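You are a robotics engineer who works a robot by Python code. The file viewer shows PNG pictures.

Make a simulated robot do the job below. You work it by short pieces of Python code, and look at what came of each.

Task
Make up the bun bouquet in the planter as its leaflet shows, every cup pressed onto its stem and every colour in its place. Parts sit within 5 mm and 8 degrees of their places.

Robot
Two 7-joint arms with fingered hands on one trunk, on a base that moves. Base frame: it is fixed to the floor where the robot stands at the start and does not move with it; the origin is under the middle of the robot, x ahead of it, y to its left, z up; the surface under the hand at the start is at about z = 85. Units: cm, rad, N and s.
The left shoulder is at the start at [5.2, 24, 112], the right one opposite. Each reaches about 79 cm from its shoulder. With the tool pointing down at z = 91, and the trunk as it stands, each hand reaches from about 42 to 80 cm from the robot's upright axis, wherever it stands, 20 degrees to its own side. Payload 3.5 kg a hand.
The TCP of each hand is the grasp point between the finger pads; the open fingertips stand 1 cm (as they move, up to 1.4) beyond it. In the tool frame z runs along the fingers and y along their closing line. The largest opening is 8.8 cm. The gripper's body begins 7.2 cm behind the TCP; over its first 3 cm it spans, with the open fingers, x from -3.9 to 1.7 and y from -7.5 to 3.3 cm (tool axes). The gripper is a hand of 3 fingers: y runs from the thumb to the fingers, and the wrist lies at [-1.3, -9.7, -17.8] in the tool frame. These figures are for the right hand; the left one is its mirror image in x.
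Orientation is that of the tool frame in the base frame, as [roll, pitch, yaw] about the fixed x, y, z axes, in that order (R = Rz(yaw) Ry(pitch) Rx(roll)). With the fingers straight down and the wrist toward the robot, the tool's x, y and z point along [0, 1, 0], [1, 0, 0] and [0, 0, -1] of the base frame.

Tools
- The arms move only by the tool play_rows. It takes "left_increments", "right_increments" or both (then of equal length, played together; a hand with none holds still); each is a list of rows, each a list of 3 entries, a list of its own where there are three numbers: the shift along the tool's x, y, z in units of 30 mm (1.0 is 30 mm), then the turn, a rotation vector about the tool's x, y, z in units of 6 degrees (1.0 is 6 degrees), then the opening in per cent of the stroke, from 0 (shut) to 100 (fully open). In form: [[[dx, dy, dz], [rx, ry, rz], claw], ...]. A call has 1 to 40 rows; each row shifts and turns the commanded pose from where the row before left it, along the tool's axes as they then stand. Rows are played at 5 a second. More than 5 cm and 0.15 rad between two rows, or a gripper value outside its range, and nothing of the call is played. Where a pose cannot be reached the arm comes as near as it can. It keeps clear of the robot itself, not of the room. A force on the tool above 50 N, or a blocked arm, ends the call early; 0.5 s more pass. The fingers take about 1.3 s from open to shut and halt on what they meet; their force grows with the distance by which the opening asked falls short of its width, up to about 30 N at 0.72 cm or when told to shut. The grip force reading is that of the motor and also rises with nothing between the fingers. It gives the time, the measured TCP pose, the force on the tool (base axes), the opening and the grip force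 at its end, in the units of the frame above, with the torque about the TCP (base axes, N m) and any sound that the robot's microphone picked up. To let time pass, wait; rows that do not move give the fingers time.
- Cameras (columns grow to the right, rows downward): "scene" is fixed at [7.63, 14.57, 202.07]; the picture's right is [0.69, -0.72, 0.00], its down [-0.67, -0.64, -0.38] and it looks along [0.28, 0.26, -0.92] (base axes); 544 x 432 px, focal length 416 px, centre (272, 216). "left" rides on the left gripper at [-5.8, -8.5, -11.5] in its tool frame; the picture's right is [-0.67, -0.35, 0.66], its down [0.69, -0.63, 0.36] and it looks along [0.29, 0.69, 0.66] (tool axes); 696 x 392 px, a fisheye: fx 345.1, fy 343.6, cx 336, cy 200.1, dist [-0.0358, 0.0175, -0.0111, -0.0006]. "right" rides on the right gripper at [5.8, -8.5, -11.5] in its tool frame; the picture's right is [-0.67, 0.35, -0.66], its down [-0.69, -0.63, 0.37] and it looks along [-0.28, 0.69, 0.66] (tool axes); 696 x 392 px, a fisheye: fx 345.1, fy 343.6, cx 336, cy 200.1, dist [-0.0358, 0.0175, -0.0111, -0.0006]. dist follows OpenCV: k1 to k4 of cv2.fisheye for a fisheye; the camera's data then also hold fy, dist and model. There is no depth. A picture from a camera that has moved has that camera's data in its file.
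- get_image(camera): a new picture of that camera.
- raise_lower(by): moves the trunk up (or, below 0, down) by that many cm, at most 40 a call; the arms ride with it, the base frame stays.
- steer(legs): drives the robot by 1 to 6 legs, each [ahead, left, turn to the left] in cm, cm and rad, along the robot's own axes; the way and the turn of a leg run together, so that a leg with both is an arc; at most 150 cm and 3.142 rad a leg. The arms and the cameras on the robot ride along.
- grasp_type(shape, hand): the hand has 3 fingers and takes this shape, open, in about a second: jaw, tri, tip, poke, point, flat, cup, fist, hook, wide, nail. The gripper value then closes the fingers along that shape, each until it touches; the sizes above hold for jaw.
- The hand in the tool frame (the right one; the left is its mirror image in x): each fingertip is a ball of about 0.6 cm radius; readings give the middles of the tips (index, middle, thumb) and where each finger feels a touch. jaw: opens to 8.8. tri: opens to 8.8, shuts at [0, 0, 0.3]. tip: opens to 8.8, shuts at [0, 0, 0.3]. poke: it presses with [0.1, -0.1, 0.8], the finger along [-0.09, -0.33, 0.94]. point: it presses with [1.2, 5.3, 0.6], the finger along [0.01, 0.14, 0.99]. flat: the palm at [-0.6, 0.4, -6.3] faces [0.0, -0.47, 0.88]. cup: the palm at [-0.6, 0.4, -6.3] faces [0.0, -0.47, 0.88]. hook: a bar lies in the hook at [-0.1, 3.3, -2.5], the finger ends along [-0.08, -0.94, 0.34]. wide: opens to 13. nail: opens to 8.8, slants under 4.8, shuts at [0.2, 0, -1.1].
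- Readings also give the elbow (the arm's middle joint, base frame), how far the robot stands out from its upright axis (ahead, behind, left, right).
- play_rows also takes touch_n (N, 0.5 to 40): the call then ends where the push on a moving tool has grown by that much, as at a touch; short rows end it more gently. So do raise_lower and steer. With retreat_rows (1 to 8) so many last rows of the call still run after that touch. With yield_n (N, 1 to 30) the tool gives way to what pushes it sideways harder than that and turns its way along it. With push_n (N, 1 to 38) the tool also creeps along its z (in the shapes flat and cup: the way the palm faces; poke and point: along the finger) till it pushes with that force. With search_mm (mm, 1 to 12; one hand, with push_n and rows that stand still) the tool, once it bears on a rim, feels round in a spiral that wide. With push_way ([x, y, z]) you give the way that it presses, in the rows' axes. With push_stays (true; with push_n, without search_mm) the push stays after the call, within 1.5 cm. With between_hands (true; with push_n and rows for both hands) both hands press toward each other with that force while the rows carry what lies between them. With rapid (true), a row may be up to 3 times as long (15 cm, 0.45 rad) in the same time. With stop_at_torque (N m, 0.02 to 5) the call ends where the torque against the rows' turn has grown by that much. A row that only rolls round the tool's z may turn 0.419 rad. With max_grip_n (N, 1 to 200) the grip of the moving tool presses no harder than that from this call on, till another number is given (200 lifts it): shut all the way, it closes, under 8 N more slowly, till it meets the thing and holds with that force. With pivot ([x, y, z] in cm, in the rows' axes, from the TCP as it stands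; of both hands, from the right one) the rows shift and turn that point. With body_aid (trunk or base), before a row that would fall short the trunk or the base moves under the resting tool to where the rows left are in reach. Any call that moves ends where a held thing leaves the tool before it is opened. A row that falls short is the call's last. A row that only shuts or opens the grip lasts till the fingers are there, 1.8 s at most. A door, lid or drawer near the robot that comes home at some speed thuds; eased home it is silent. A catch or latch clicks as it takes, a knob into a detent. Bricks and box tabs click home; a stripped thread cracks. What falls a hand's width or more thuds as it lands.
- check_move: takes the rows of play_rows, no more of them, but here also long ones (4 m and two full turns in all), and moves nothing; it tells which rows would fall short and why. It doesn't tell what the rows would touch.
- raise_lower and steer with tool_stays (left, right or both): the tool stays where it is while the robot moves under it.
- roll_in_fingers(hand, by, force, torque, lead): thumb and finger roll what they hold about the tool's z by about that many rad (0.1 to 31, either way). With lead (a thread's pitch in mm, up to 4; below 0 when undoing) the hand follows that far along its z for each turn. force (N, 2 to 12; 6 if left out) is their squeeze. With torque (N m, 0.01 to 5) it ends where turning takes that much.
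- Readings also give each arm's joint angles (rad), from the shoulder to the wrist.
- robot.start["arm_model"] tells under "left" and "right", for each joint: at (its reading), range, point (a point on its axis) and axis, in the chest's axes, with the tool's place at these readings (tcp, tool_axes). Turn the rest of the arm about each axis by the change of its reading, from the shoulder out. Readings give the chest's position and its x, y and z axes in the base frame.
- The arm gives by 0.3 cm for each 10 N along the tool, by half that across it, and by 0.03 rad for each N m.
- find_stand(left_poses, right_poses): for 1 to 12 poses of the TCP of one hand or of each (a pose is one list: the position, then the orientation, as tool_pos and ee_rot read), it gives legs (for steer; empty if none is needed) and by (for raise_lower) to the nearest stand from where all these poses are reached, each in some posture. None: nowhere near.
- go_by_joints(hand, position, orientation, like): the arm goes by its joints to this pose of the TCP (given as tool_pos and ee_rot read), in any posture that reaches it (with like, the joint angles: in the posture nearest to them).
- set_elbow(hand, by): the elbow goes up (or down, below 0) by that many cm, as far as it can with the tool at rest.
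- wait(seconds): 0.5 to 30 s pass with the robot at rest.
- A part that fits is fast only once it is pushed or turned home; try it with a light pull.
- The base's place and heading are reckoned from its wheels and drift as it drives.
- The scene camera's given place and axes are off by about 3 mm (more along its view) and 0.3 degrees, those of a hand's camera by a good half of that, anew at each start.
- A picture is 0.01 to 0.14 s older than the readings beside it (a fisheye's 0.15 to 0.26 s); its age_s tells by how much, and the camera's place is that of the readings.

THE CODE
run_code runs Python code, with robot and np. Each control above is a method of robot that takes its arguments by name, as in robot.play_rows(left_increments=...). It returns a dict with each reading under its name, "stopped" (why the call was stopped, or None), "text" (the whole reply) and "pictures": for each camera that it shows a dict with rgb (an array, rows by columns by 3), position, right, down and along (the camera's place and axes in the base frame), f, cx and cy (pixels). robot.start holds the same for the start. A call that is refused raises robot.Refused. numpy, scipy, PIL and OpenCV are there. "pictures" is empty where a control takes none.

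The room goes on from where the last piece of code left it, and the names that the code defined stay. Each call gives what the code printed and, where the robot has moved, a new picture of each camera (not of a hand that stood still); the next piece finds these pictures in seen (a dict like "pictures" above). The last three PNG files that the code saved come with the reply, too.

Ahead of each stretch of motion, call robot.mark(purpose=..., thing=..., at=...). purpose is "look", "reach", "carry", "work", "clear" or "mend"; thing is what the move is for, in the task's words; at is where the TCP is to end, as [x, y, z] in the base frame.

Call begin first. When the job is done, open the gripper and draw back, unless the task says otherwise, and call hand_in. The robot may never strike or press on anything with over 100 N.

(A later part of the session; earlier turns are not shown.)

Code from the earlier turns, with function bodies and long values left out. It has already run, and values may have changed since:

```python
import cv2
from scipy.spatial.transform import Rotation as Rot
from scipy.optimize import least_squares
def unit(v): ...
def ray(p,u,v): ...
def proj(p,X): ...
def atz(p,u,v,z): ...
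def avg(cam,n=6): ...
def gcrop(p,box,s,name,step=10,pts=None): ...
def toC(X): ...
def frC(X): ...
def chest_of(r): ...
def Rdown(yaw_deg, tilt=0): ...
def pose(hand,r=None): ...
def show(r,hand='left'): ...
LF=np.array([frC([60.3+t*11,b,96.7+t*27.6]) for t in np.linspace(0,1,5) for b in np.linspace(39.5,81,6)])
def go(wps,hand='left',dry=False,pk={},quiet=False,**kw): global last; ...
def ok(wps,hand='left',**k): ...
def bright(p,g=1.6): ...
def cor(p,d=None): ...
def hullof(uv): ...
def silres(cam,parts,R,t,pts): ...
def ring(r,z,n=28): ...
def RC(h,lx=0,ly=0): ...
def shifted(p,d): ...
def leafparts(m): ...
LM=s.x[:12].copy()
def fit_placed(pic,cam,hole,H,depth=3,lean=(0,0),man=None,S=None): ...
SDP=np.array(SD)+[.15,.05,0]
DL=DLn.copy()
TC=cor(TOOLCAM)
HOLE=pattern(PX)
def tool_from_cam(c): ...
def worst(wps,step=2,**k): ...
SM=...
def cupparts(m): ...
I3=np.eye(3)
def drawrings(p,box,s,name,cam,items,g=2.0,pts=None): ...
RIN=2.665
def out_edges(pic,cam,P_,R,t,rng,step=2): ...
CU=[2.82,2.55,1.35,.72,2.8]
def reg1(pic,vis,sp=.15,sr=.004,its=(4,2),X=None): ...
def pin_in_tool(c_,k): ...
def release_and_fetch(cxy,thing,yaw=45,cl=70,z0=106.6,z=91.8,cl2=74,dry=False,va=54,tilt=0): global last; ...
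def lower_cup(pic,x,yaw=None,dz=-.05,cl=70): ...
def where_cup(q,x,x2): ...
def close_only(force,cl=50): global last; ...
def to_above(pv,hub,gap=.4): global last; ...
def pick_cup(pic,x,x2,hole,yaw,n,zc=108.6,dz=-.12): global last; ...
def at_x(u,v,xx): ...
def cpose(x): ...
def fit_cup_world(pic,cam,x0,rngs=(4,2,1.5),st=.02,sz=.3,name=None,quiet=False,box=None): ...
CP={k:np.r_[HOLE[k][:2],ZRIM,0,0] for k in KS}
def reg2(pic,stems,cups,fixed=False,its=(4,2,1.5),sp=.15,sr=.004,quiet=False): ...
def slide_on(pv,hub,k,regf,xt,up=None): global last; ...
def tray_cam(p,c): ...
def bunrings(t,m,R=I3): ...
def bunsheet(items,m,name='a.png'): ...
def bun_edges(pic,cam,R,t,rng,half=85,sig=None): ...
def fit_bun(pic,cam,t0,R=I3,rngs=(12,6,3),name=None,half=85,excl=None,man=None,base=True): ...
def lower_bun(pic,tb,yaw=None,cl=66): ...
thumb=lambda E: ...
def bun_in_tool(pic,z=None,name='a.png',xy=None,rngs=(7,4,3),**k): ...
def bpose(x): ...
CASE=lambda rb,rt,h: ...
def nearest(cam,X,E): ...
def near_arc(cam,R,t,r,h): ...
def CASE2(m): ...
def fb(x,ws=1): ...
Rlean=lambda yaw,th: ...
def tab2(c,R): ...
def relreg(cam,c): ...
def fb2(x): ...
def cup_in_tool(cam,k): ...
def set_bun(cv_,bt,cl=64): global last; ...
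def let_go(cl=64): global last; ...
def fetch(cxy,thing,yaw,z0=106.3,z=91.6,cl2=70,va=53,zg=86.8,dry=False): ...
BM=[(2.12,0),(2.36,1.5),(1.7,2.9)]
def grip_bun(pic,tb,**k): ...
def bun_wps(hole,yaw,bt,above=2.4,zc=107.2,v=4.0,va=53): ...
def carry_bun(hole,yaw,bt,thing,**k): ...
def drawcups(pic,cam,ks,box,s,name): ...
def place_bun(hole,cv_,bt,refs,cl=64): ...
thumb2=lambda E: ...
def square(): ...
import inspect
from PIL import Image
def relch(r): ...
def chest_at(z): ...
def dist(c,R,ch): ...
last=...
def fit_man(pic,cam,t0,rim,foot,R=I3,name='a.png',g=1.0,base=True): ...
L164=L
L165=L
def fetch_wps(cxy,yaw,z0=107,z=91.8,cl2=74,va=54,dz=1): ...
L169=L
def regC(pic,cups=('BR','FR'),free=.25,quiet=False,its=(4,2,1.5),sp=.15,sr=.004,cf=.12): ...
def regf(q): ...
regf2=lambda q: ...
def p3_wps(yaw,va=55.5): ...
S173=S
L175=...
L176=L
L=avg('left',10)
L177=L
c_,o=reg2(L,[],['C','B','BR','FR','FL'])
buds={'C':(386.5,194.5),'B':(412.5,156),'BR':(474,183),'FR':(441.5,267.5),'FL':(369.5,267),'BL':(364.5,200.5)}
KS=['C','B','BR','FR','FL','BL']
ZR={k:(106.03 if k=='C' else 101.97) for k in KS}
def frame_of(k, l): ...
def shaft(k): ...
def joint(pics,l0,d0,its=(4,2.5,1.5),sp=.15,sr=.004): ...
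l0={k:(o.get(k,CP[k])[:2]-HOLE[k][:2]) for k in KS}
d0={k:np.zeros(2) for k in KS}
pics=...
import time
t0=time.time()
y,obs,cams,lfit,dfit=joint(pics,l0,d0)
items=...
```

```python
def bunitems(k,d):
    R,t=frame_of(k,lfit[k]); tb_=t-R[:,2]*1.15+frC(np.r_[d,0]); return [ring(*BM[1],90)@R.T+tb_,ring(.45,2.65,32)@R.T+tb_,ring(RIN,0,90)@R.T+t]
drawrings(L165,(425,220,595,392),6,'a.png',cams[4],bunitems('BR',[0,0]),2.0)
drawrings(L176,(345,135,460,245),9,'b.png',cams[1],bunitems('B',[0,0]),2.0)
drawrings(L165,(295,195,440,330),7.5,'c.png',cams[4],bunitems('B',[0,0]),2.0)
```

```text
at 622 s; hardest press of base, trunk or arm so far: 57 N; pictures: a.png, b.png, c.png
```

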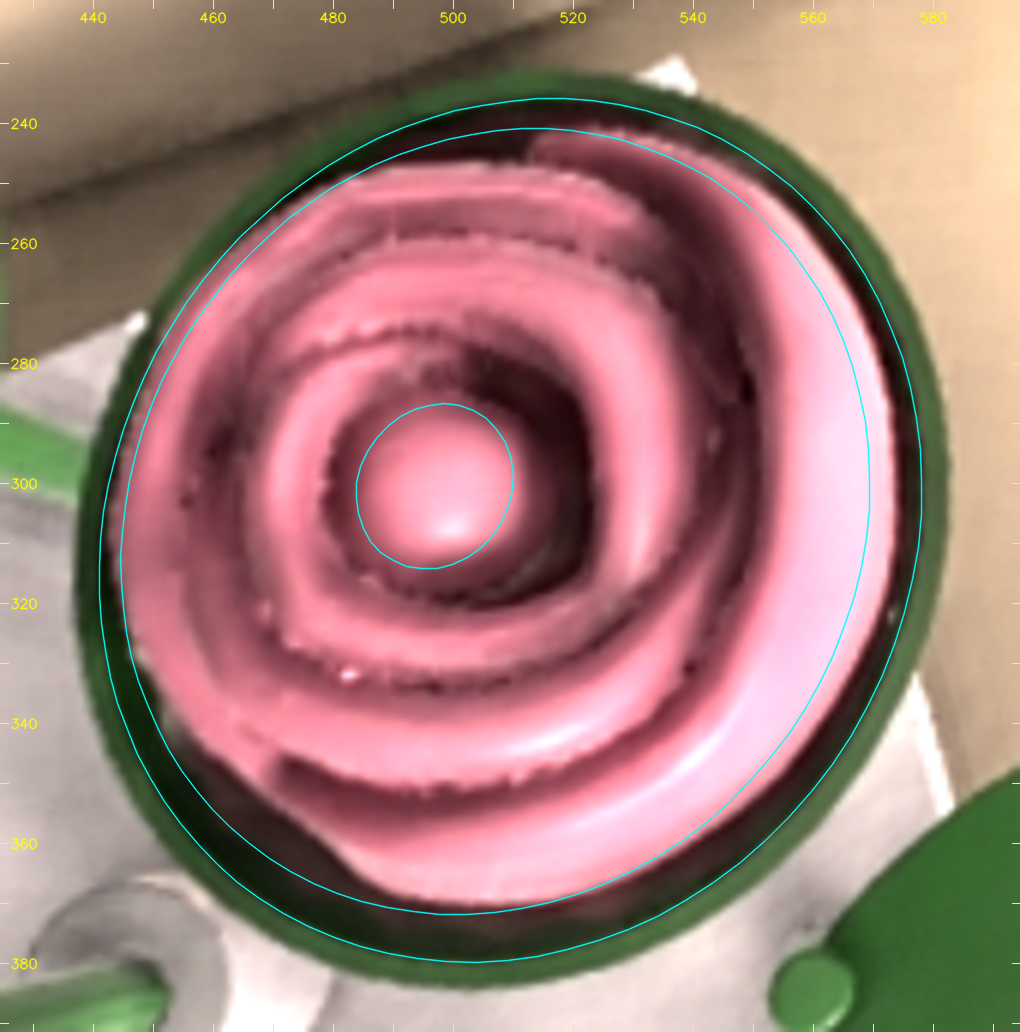

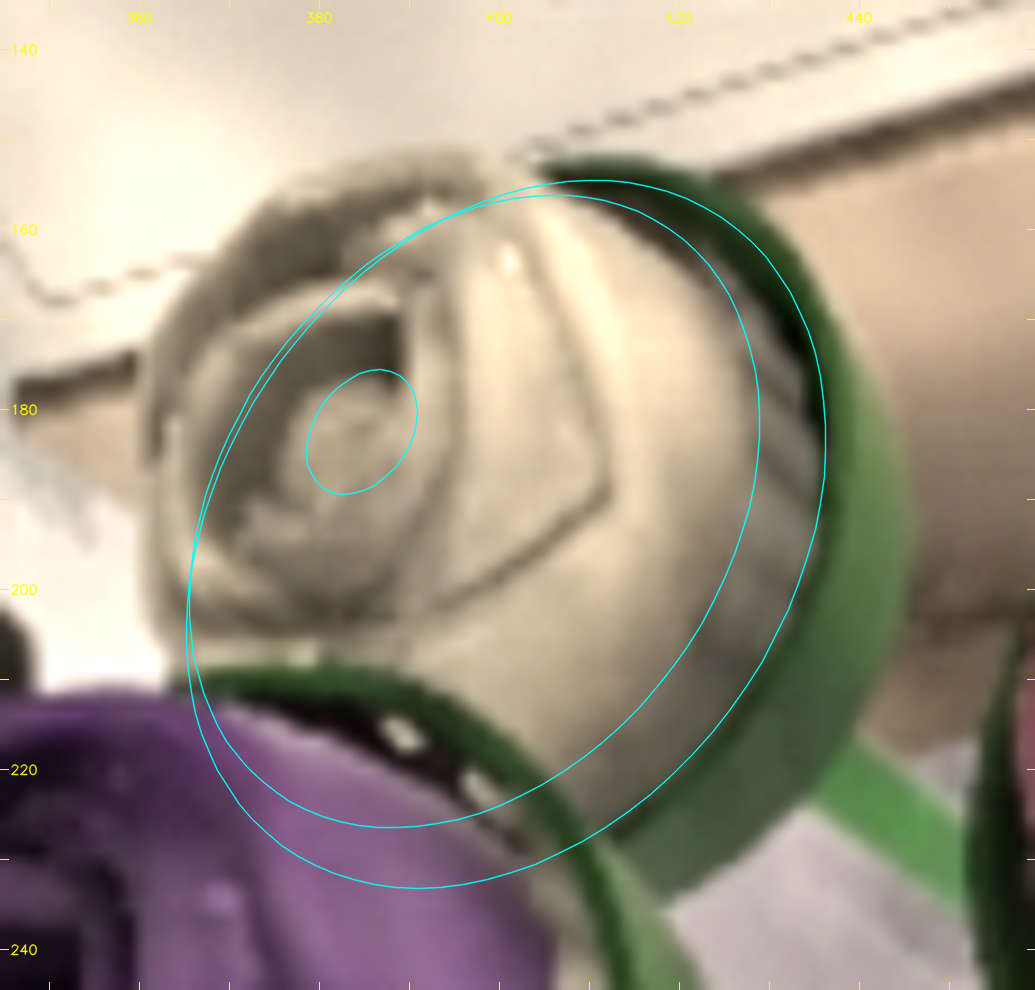

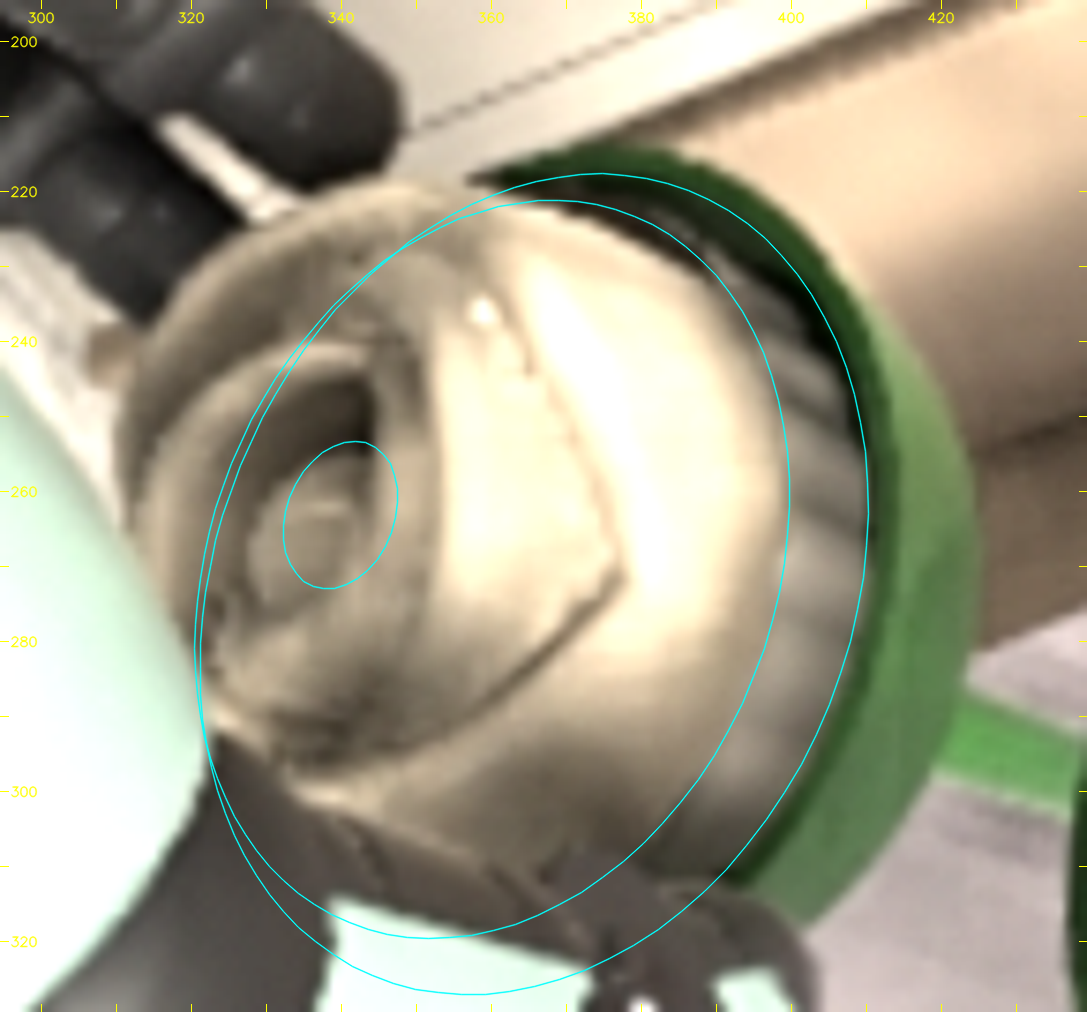

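```python
def stretch(p,g):
    q=dict(p); q['rgb']=np.clip((p['rgb'].astype(float)-15)*g,0,255).astype(np.uint8); return q
gcrop(stretch(L164,1.55),(295,200,425,325),8.5,'a.png',step=5)
gcrop(stretch(L165,1.75),(295,200,425,325),8.5,'b.png',step=5)
```

```text
at 622 s; hardest press of base, trunk or arm so far: 57 N; pictures: a.png, b.png
```

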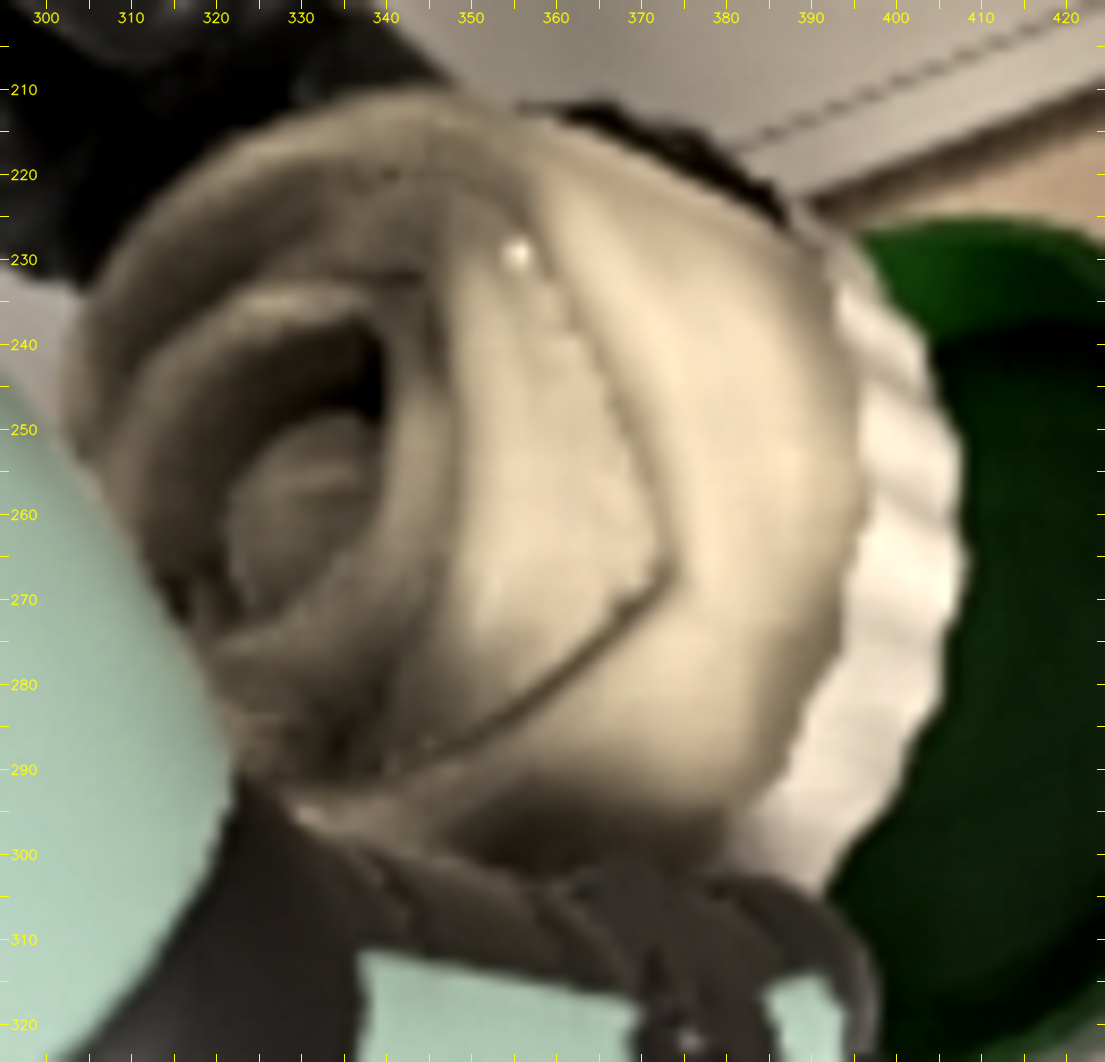

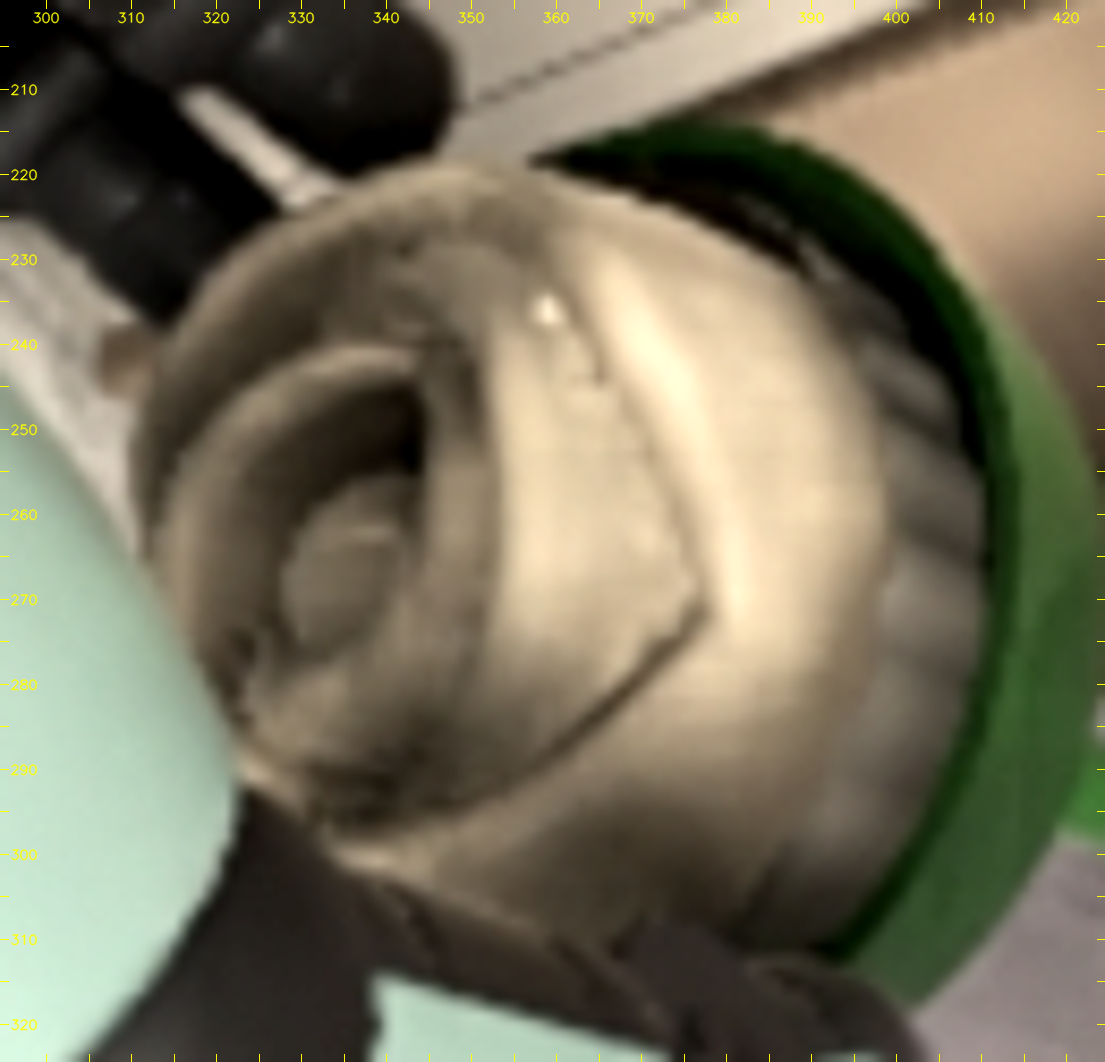

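```python
F=[((355.6,229.3),(359.2,236.2),2.9),((373.5,267.5),(377.5,271.3),2.3),((339,238),(344,246),3.0),((321,262),(327.3,269),2.6),((334,248),(339.5,255.5),2.4),((326,274),(331.5,278),2.7),((330.5,295.5),(336,300.3),2.7),((340.5,220),(342.3,229),2.7),((396,244),(398,247),1.5),((403,248),(405,251),.6),((396,256),(399,258),1.5),((406,261),(409,263),.3),((394,273),(398,276),1.5),((404,275),(408,278),.3)]
b_in=np.array([.1,.02,1.46]); Pb=np.array([atz(TC,*a,b_in[2]-h) for a,b,h in F])-b_in; U=np.array([b for a,b,h in F])
pt_,Rt_=tool_from_cam(cams[4]); Rc_,tc_=frame_of('B',lfit['B']); foot=Rt_.T@(tc_-Rc_[:,2]*1.15-pt_); axc=Rt_.T@Rc_[:,2]
print('cup floor centre in tool',foot,'cup axis',axc)
for free in (True,False):
    def f(y):
        R=Rot.from_rotvec(y[3:]).as_matrix(); r=(proj(TC,Pb@R.T+y[:3])-U).ravel()/.8
        return r if free else np.r_[r,(y[2]-foot[2])/.03]
    s=least_squares(f,np.r_[foot,0,0,0]); sd=np.sqrt(np.diag(np.linalg.inv(s.jac.T@s.jac)))
    ax=Rot.from_rotvec(s.x[3:]).apply([0,0,-1.])
    print('t',s.x[:3],'rot deg',np.degrees(s.x[3:]),'sd',sd[:3],np.degrees(sd[3:]),'rms %.2f'%np.sqrt(np.mean(s.fun**2)),'off in cup (C)',toC(Rt_@(s.x[:3]-foot)),'tilt vs cup %.1f, vs vertical %.1f'%(np.degrees(np.arccos(ax@axc)),np.degrees(np.arccos((Rt_@ax)[2]))))
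    print('   bun axis in C',toC(Rt_@ax),'foot off hole',toC(pt_+Rt_@s.x[:3])[:2]-HOLE['B'][:2])
```

```text
cup floor centre in tool [ 0.22 -0.04  2.17] cup axis [ 0.02  0.04 -1.  ]
t [0.28 0.02 2.09] rot deg [ 1.12 -1.8  -3.15] sd [0.05 0.06 0.07] [0.92 0.83 0.7 ] rms 1.04 off in cup (C) [0.02 0.08 0.08] tilt vs cup 1.4, vs vertical 1.9
   bun axis in C [-0.    0.03  1.  ] foot off hole [0.24 0.34]
t [0.3  0.06 2.16] rot deg [ 1.18 -1.94 -3.1 ] sd [0.04 0.05 0.03] [0.92 0.82 0.7 ] rms 1.04 off in cup (C) [0.05 0.12 0.01] tilt vs cup 1.4, vs vertical 2.0
   bun axis in C [-0.    0.04  1.  ] foot off hole [0.26 0.38]
at 622 s; hardest press of base, trunk or arm so far: 57 N; pictures: none, as the robot has not moved
```

```python
p,R=pose('left'); c=toC(p)
wp=[([41.5,46,114.5],Rdown(44),100,3.5)]
ch=chest_of(last); worst(wp); good=ok(wp); print(good)
if good[0]:
    robot.mark(purpose='clear',thing='the finished bouquet',at=[float(v) for v in frC([41.5,46,114.5])])
    r=go(wp)
L=avg('left',8); L178=L
S=avg('scene',10); S178=S; gcrop(bright(S,1.3),(95,125,205,225),9,'a.png')
print(LF)
```

```text
worst-case clearance 7.1 fore-shelf at [ 41.48  50.09 115.03]
(True, 7)
t 624.3 stopped: None | C [ 41.53  46.3  114.44] yaw 43.7 z [ 0.01  0.   -1.  ] F [-0.5  -0.58  0.5 ] T [ 0.01  0.03 -0.02] open 8.49 grip 0.0
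   q [-1.    0.95  1.61  2.4   2.09 -2.31  1.92] elbow [ 11.18  51.26 117.78] tips [[-0.4, 4.86, 0.21], [0.87, 4.97, 0.28], [0.07, -4.99, 0.14]]
   > left joints allow a turn about the tool's z of: [1.745, -0.349]
   > hardest press of base, trunk or arm so far: 57 N
   > stops so far: 1
[[ 45.53  55.88  96.7 ]
 [ 43.02  63.8   96.7 ]
 [ 40.51  71.71  96.7 ]
 [ 38.    79.62  96.7 ]
 [ 35.5   87.53  96.7 ]
 [ 32.99  95.44  96.7 ]
 [ 48.16  56.72 103.6 ]
 [ 45.65  64.63 103.6 ]
 [ 43.14  72.54 103.6 ]
 [ 40.63  80.45 103.6 ]
 [ 38.12  88.36 103.6 ]
 [ 35.61  96.27 103.6 ]
 [ 50.78  57.55 110.5 ]
 [ 48.27  65.46 110.5 ]
 [ 45.76  73.37 110.5 ]
 [ 43.25  81.28 110.5 ]
 [ 40.74  89.19 110.5 ]
 [ 38.23  97.1  110.5 ]
 [ 53.4   58.38 117.4 ]
 [ 50.89  66.29 117.4 ]
 [ 48.38  74.2  117.4 ]
 [ 45.87  82.11 117.4 ]
 [ 43.36  90.02 117.4 ]
 [ 40.85  97.94 117.4 ]
 [ 56.02  59.21 124.3 ]
 [ 53.51  67.12 124.3 ]
 [ 51.    75.03 124.3 ]
 [ 48.49  82.94 124.3 ]
 [ 45.98  90.86 124.3 ]
 [ 43.47  98.77 124.3 ]]
at 624 s; hardest press of base, trunk or arm so far: 57 N; pictures: scene, left, a.png
```

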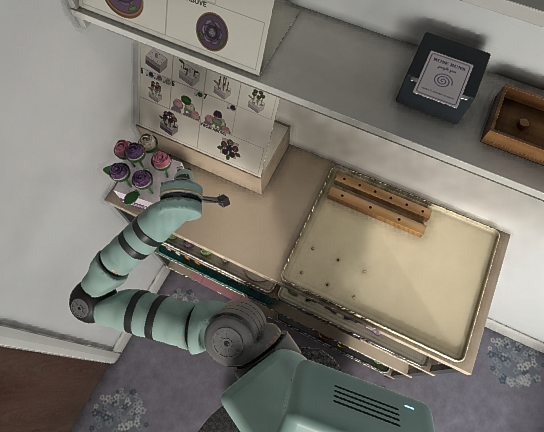

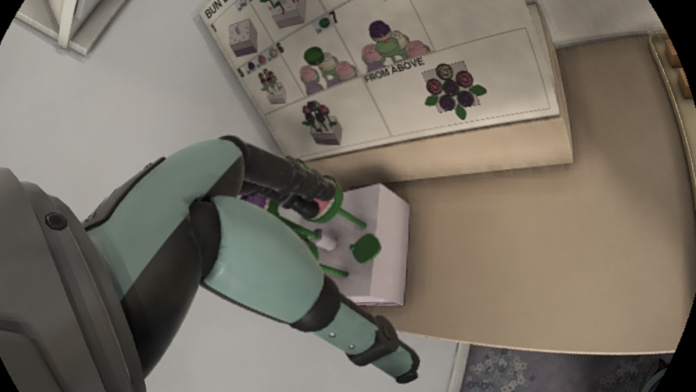

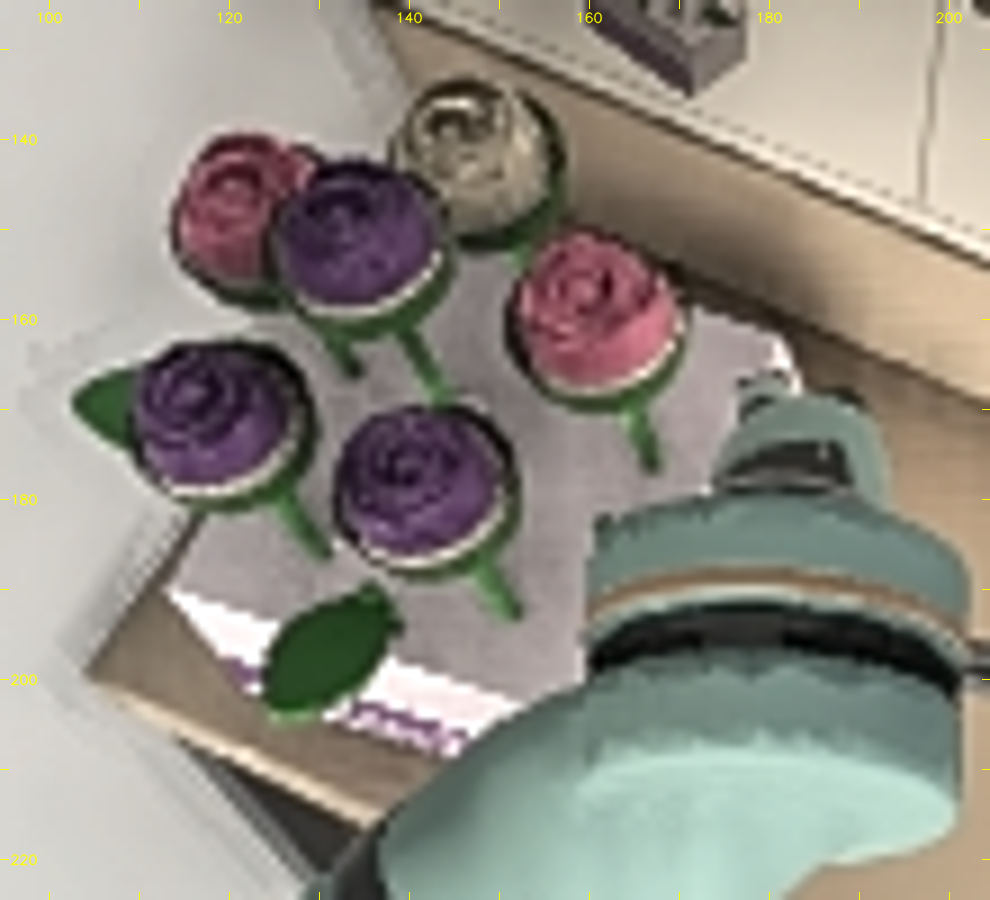

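```python
print(LM)
L_,el,z0,s0,SL=LM[0],LM[1],LM[4],LM[5],LM[8]
ztop=92.95-3+SL; ztip=ztop+z0+(s0+L_)*np.sin(el); print('stem top',ztop,'tip z',ztip,'tip r',(s0+L_)*np.cos(el))
nom={k:np.degrees(np.arctan2(*(HOLE[k]-HOLE['C'])[1::-1]))%360 for k in ('lR','lF','lL')}
Sp=shifted(S173,SDP)
for k,cam,uv in (('lR',cams[0],(551.3,257.3)),('lF',cams[0],(429,347.3)),('lL',shifted(S178,SDP),(102.6,169.3)),('lF',shifted(S178,SDP),(124.7,204)),('lR',Sp,(176.2,189.2))):
    t=toC(atz(cam,*uv,ztip)); d=t[:2]-HOLE[k][:2]; print(k,'heading %.1f nominal %.1f r %.2f'%(np.degrees(np.arctan2(d[1],d[0]))%360,nom[k],np.linalg.norm(d)))
print('knob lR',toC(atz(cams[0],502,253,ztop))[:2]-HOLE['lR'][:2])
print(np.abs(S178['rgb'][160:210,100:140].astype(int)-S173['rgb'][160:210,100:140]).mean())
```

```text
[ 5.93  0.36  1.73  0.76 -0.39 -0.15  1.02  0.36  6.65  0.3   0.46  0.54]
stem top 96.60452866688985 tip z 98.25584868379883 tip r 5.41452531576829
lR heading 263.7 nominal 259.2 r 5.63
lF heading 193.2 nominal 187.2 r 5.34
lL heading 127.5 nominal 115.2 r 4.93
lF heading 192.1 nominal 187.2 r 5.85
lR heading 262.7 nominal 259.2 r 6.18
knob lR [-0.22 -0.36]
3.3611666666666666
at 624 s; hardest press of base, trunk or arm so far: 57 N; pictures: none, as the robot has not moved
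```

```python
def tri(obs):
    A=np.zeros((3,3)); b=np.zeros(3)
    for cam,uv in obs:
        d=unit(ray(cam,*uv)); M=np.eye(3)-np.outer(d,d); A+=M; b+=M@np.array(cam['position'])
    X=np.linalg.solve(A,b); return toC(X),[np.round(proj(cam,X)-uv,1) for cam,uv in obs]
print('lR knob',tri([(cams[0],(502,253)),(cams[4],(560,385)),(cams[2],(546.3,308.3)),(cams[3],(544.6,318.2))]),HOLE['lR'])
gcrop(bright(L177,1.6),(400,220,570,360),6,'a.png')
gcrop(bright(L175,1.7),(520,260,640,350),8,'b.png')
gcrop(bright(shifted(S178,SDP),1.4),(96,158,126,184),30,'c.png',step=2)
```

```text
lR knob (array([47.04, 63.36, 95.55]), [array([0.1, 0.2]), array([0.1, 0.4]), array([ 0.1, -0.1]), array([-0.2, -0.5])]) [47.05 63.41 92.95]
at 624 s; hardest press of base, trunk or arm so far: 57 N; pictures: a.png, b.png, c.png
```

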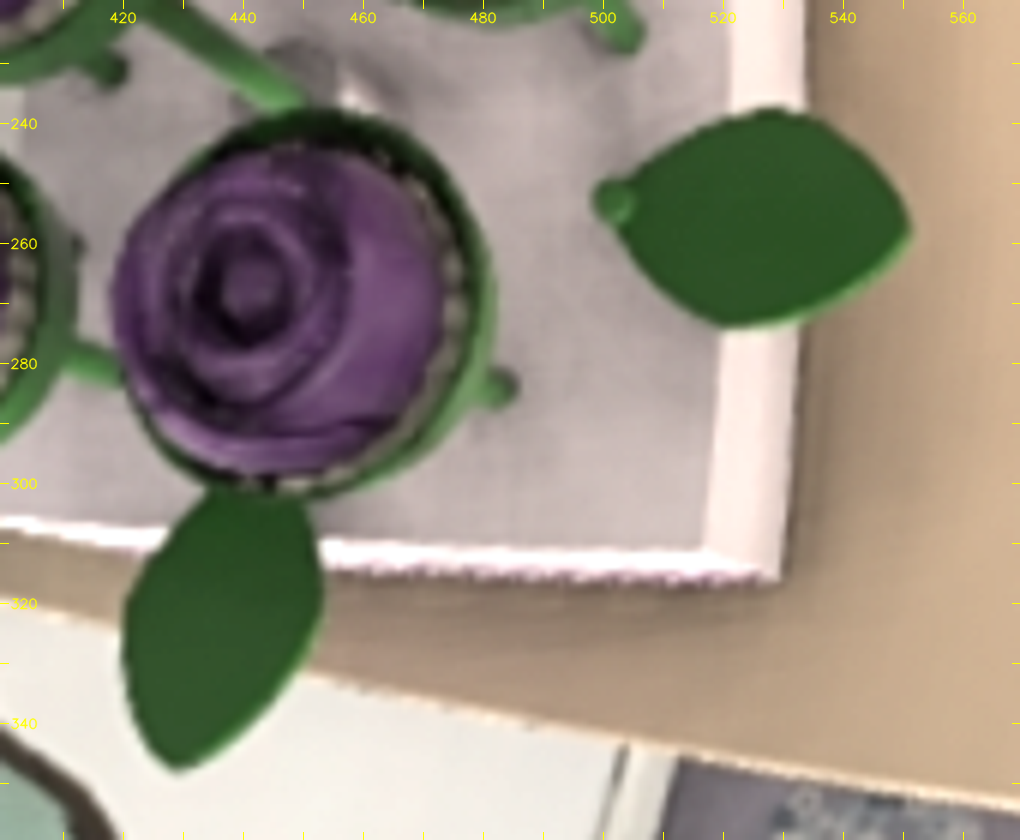

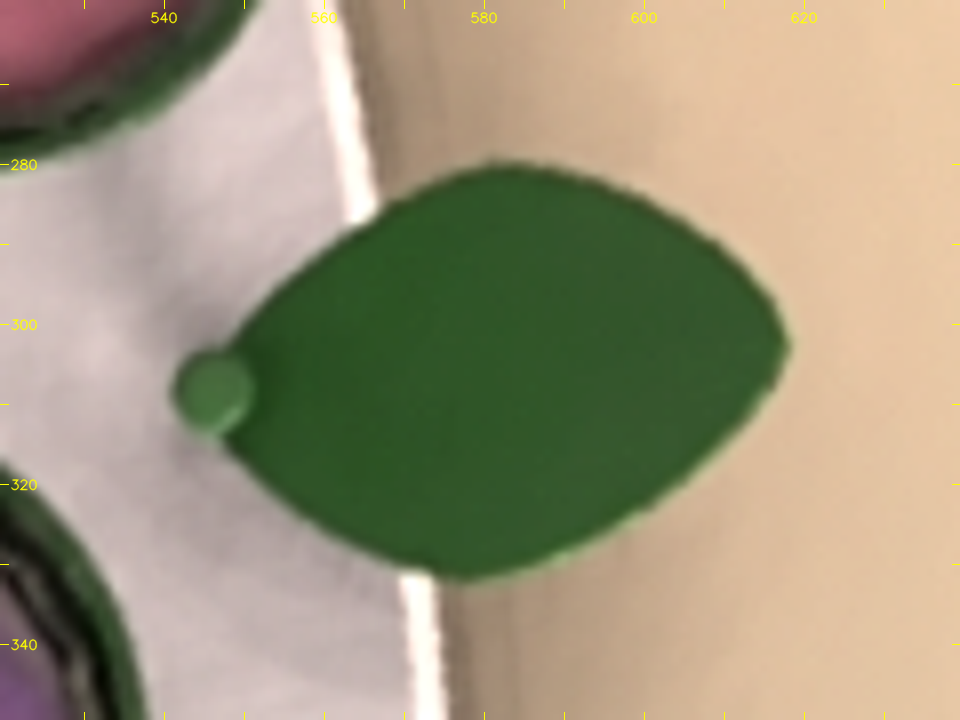

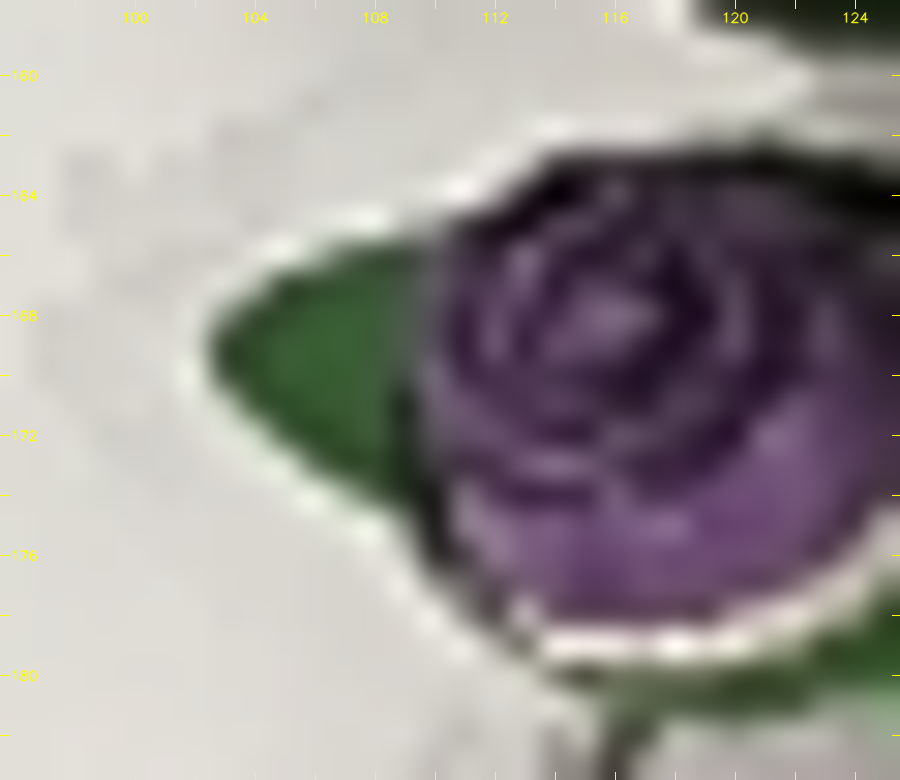

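```python
for nm,pic,cam in (('177',L177,cams[0]),('176',L176,cams[1]),('175',L175,cams[2]),('169',L169,cams[3])):
    print(nm,'lR',end=' '); fit_placed(pic,cam,HOLE['lR'],263,depth=4.05)
print('177 lF',end=' '); fit_placed(L177,cams[0],HOLE['lF'],187,depth=4.05)
print('lR tip',tri([(cams[0],(551.5,257.5)),(cams[2],(618.4,302.7))]))
for zt in (97.0,97.2):
  for k,cam,uv in (('lR',cams[0],(551.5,257.5)),('lR',cams[2],(618.4,302.7)),('lF',cams[0],(428.8,348)),('lL',shifted(S178,SDP),(102.3,169.3)),('lF',shifted(S178,SDP),(124.7,204)),('lR',Sp,(176.2,189.2))):
    t=toC(atz(cam,*uv,zt)); d=t[:2]-HOLE[k][:2]; print(zt,k,'heading %.1f nominal %.1f r %.2f'%(np.degrees(np.arctan2(d[1],d[0]))%360,nom[k],np.linalg.norm(d)))
# older scene pictures: has the left leaf moved?
old=[k for k,v in globals().items() if k.startswith('S') and isinstance(v,dict) and 'rgb' in v and v['rgb'].shape[:2]==(432,544)]
print(old)
```

```text
177 lR depth 4.01 heading 264.5 lean [0.18 0.78] off [-0.01  0.  ] n 36 rms 0.25
176 lR depth 3.84 heading 264.3 lean [0.53 0.12] off [-0.01 -0.  ] n 70 rms 0.38
175 lR depth 3.91 heading 264.2 lean [0.28 0.19] off [-0.02 -0.  ] n 62 rms 0.40
169 lR depth 3.89 heading 264.5 lean [0.42 0.12] off [-0.03 -0.01] n 64 rms 0.38
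177 lF depth 4.03 heading 184.7 lean [-0.45 -4.85] off [0.22 0.03] n 41 rms 0.90
lR tip (array([46.53, 57.95, 97.39]), [array([-0.5,  0.8]), array([ 0.5, -1.2])])
97.0 lR heading 266.1 nominal 259.2 r 5.44
97.0 lR heading 264.0 nominal 259.2 r 5.48
97.0 lF heading 186.4 nominal 187.2 r 5.45
97.0 lL heading 119.0 nominal 115.2 r 5.50
97.0 lF heading 185.7 nominal 187.2 r 5.45
97.0 lR heading 266.2 nominal 259.2 r 5.58
97.2 lR heading 265.7 nominal 259.2 r 5.48
97.2 lR heading 263.8 nominal 259.2 r 5.46
97.2 lF heading 187.5 nominal 187.2 r 5.44
97.2 lL heading 120.2 nominal 115.2 r 5.42
97.2 lF heading 186.8 nominal 187.2 r 5.51
97.2 lR heading 265.6 nominal 259.2 r 5.67
['S', 'S0', 'S1', 'S2', 'S3', 'S4', 'SC', 'S5', 'S6', 'S7', 'S8', 'S9', 'S_', 'S10', 'S11', 'S12', 'SP', 'S13', 'S14', 'Sx', 'S15', 'S16', 'S17', 'S18', 'S19', 'S20', 'S21', 'S22', 'S23', 'S24', 'Ss', 'S166', 'Sp', 'S173', 'S178']
at 624 s; hardest press of base, trunk or arm so far: 57 N; pictures: none, as the robot has not moved
```

```python
tiles=[]
names=['S10','S12','S14','S16','S18','S20','S22','S24','S178']
for k in names:
    im=Image.fromarray(np.clip(globals()[k]['rgb'][156:186,96:130].astype(float)*1.4,0,255).astype(np.uint8)).resize((340,300),Image.BICUBIC)
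    a=np.array(im); cv2.putText(a,k,(5,20),0,.7,(255,255,0),2); cv2.drawMarker(a,(int((102.3-96+.5)*10),int((169.3-156+.5)*10)),(255,0,0),0,10); tiles.append(a)
Image.fromarray(np.vstack([np.hstack(tiles[i:i+3]) for i in (0,3,6)])).save('a.png')
# which stored hand pictures see the left leaf's tip freely?
tipL=frC(np.r_[HOLE['lL'][:2]+5.45*np.array([np.cos(np.radians(118)),np.sin(np.radians(118))]),97.2])
for k,v in list(globals().items()):
    if k[0]=='L' and k[1:].isdigit() and isinstance(v,dict) and 'rgb' in v and v['rgb'].shape[:2]==(392,696):
        u,w=proj(cor(v),tipL)
        if 365<u<680 and 10<w<385 and toC(v['position'])[1]>45: print(k,int(u),int(w),toC(v['position']))
```

```text
L36 505 349 [37.28 55.51 95.16]
L37 505 349 [37.28 55.51 95.16]
L38 440 365 [32.02 58.05 93.07]
L39 425 359 [32.23 57.74 91.84]
L40 426 302 [35.71 55.39 88.82]
L41 422 299 [35.68 55.4  88.34]
L109 365 379 [ 45.63  65.62 117.37]
L140 378 273 [ 55.97  56.86 116.18]
at 624 s; hardest press of base, trunk or arm so far: 57 N; pictures: a.png
```

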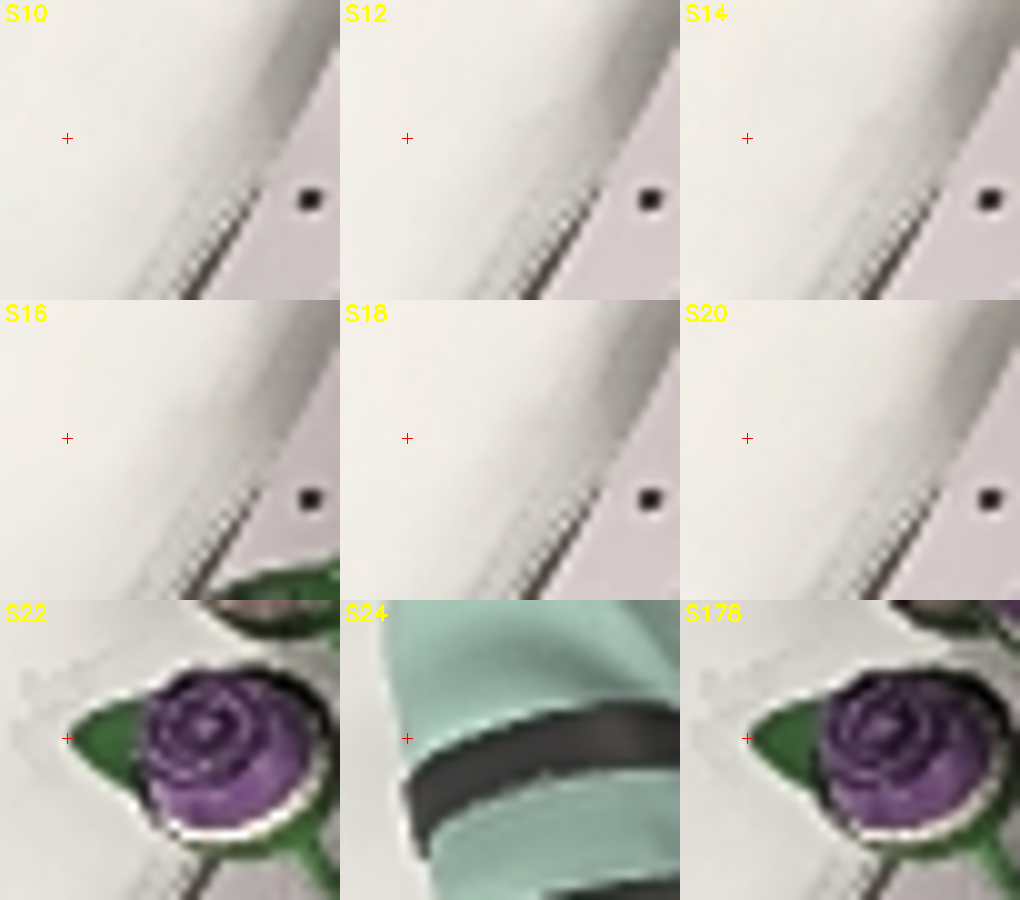

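```python
P_=leafparts(LM)
def leaf_heading(pic,cam,k,H,keep=None,depth=3.95):
    ps=lambda H:(RC(H,0,0),frC(HOLE[k])+np.array([0,0,LM[8]-depth]))
    for rng in (3,2,1.5):
        E=out_edges(pic,cam,P_[0],*ps(H),rng,step=.7)
        if keep is not None: E=E[keep(E)]
        s=least_squares(lambda h:silres(cam,P_,*ps(h[0]),E)/.3,[H],loss='soft_l1'); H=s.x[0]
    print(k,'heading %.1f nominal %.1f n %d rms %.2f px'%(H,nom[k],len(E),.3*np.sqrt(np.mean(s.fun**2)))); return hullof(proj(cam,P_[0]@ps(H)[0].T+ps(H)[1])),E
Sq=shifted(S173,SDP); pts=[]
for k,H,keep in (('lR',263,None),('lF',187,None),('lL',117,lambda E:E[:,0]<108.5)):
    h,E=leaf_heading(S173,Sq,k,H,keep); pts.append(h)
leaf_heading(S178,shifted(S178,SDP),'lL',117,lambda E:E[:,0]<108.5)
gcrop(bright(S173,1.3),(98,158,182,210),12,'a.png',pts=np.vstack(pts))
```

```text
lR heading 263.8 nominal 259.2 n 60 rms 0.40 px
lF heading 189.9 nominal 187.2 n 64 rms 0.40 px
lL heading 120.3 nominal 115.2 n 22 rms 0.12 px
lL heading 120.3 nominal 115.2 n 22 rms 0.12 px
at 624 s; hardest press of base, trunk or arm so far: 57 N; pictures: a.png
```

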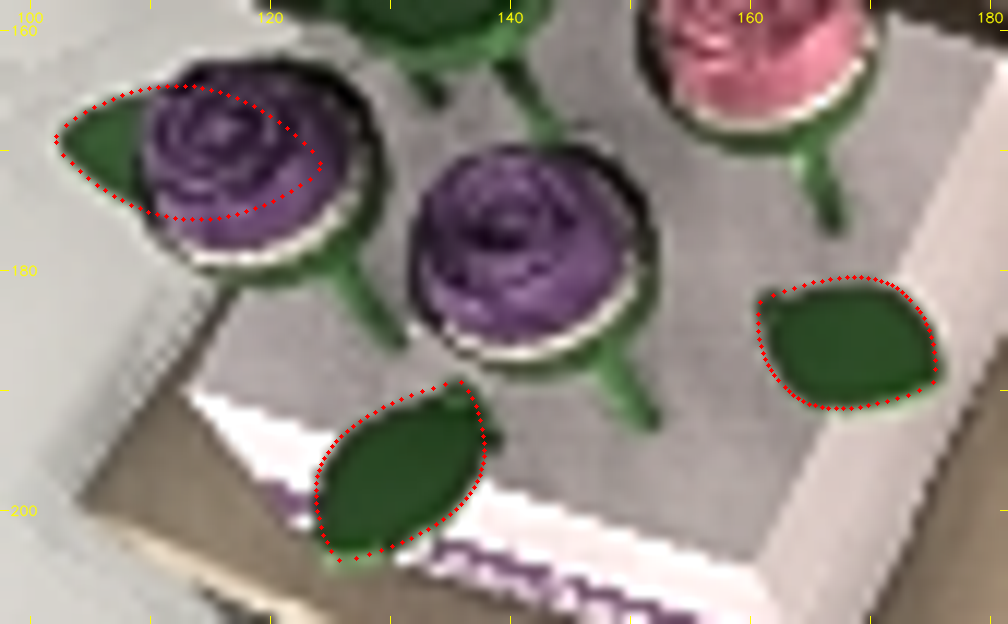

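```python
last=robot.wait(seconds=4); show(last)
S=avg('scene',8)
d=np.abs(S['rgb'][130:192,100:172].astype(float)-S178['rgb'][130:192,100:172]); print('change in bouquet crop: mean %.1f max %.0f'%(d.mean(),d.max()))
gcrop(bright(S,1.3),(95,125,205,225),9,'a.png')
Image.fromarray(np.hstack([robot.start['pictures']['scene']['rgb'],S['rgb']])).resize((1632,648),Image.LANCZOS).save('b.png')
```

```text
t 628.3 stopped: None | C [ 41.5   46.16 114.27] yaw 43.7 z [ 0.01  0.   -1.  ] F [-0.76 -0.07  0.1 ] T [ 0.01 -0.    0.  ] open 8.49 grip 0.2
   q [-1.    0.95  1.61  2.41  2.09 -2.31  1.92] elbow [ 11.18  51.26 117.78] tips [[-0.4, 4.86, 0.21], [0.87, 4.97, 0.28], [0.07, -4.99, 0.14]]
   > hardest press of base, trunk or arm so far: 57 N
   > stops so far: 1
change in bouquet crop: mean 0.5 max 32
at 628 s; hardest press of base, trunk or arm so far: 57 N; pictures: scene, a.png, b.png
```

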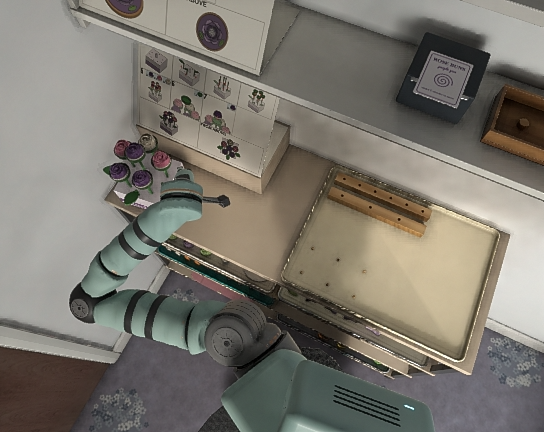

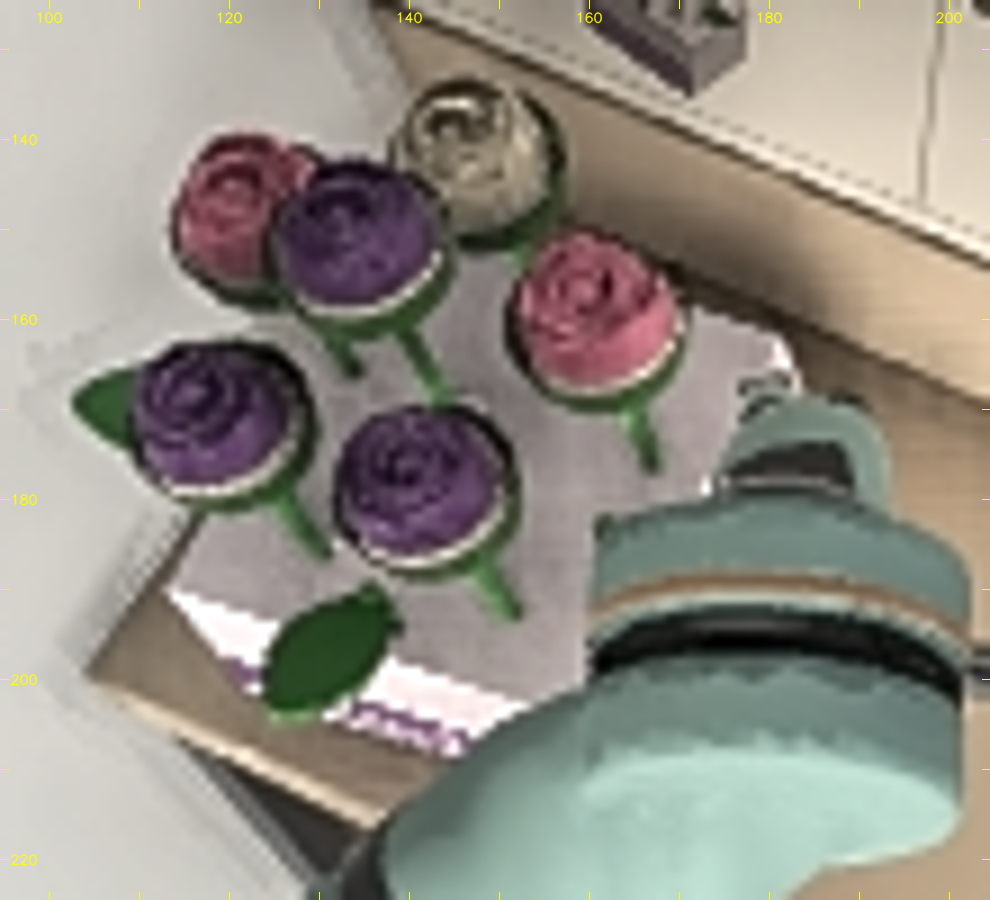

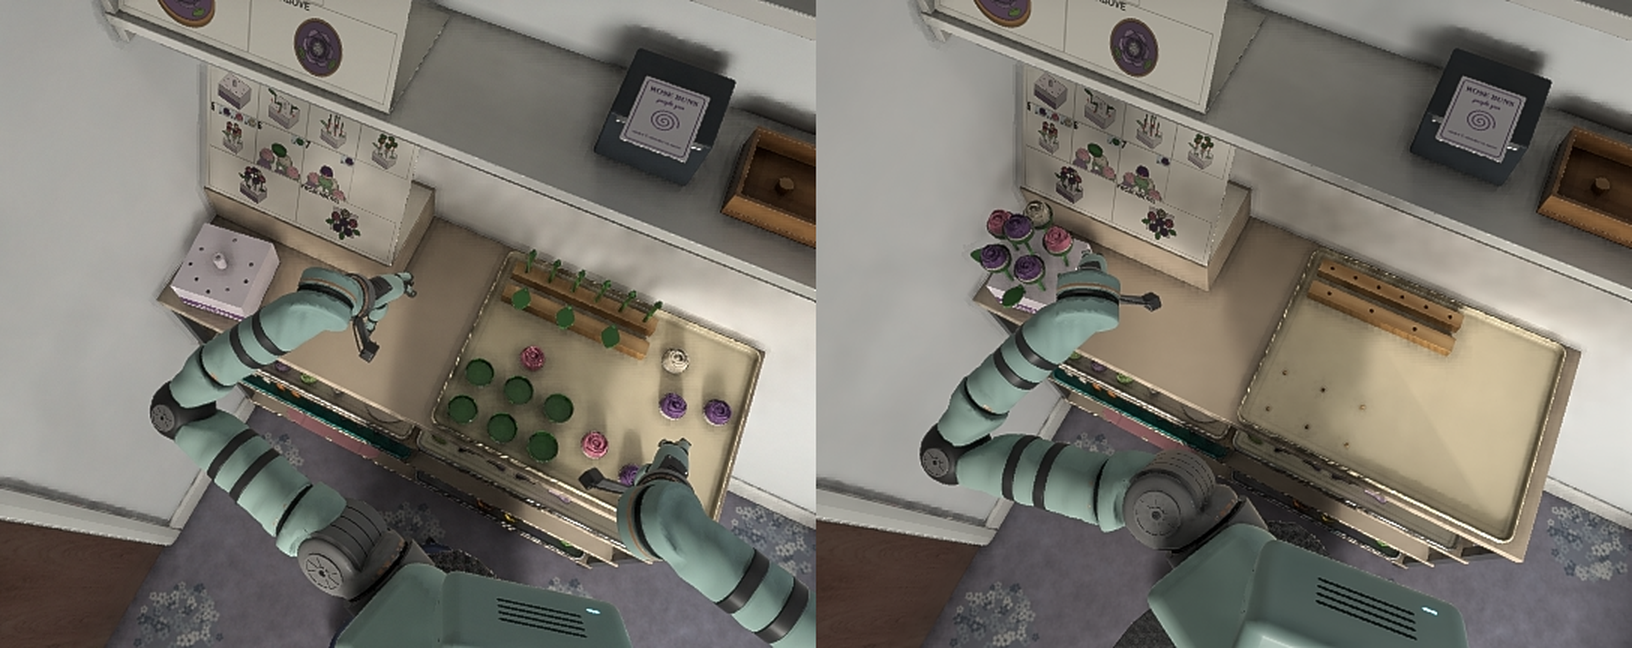

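Request:
hand_in()

```text
Handed in.
```

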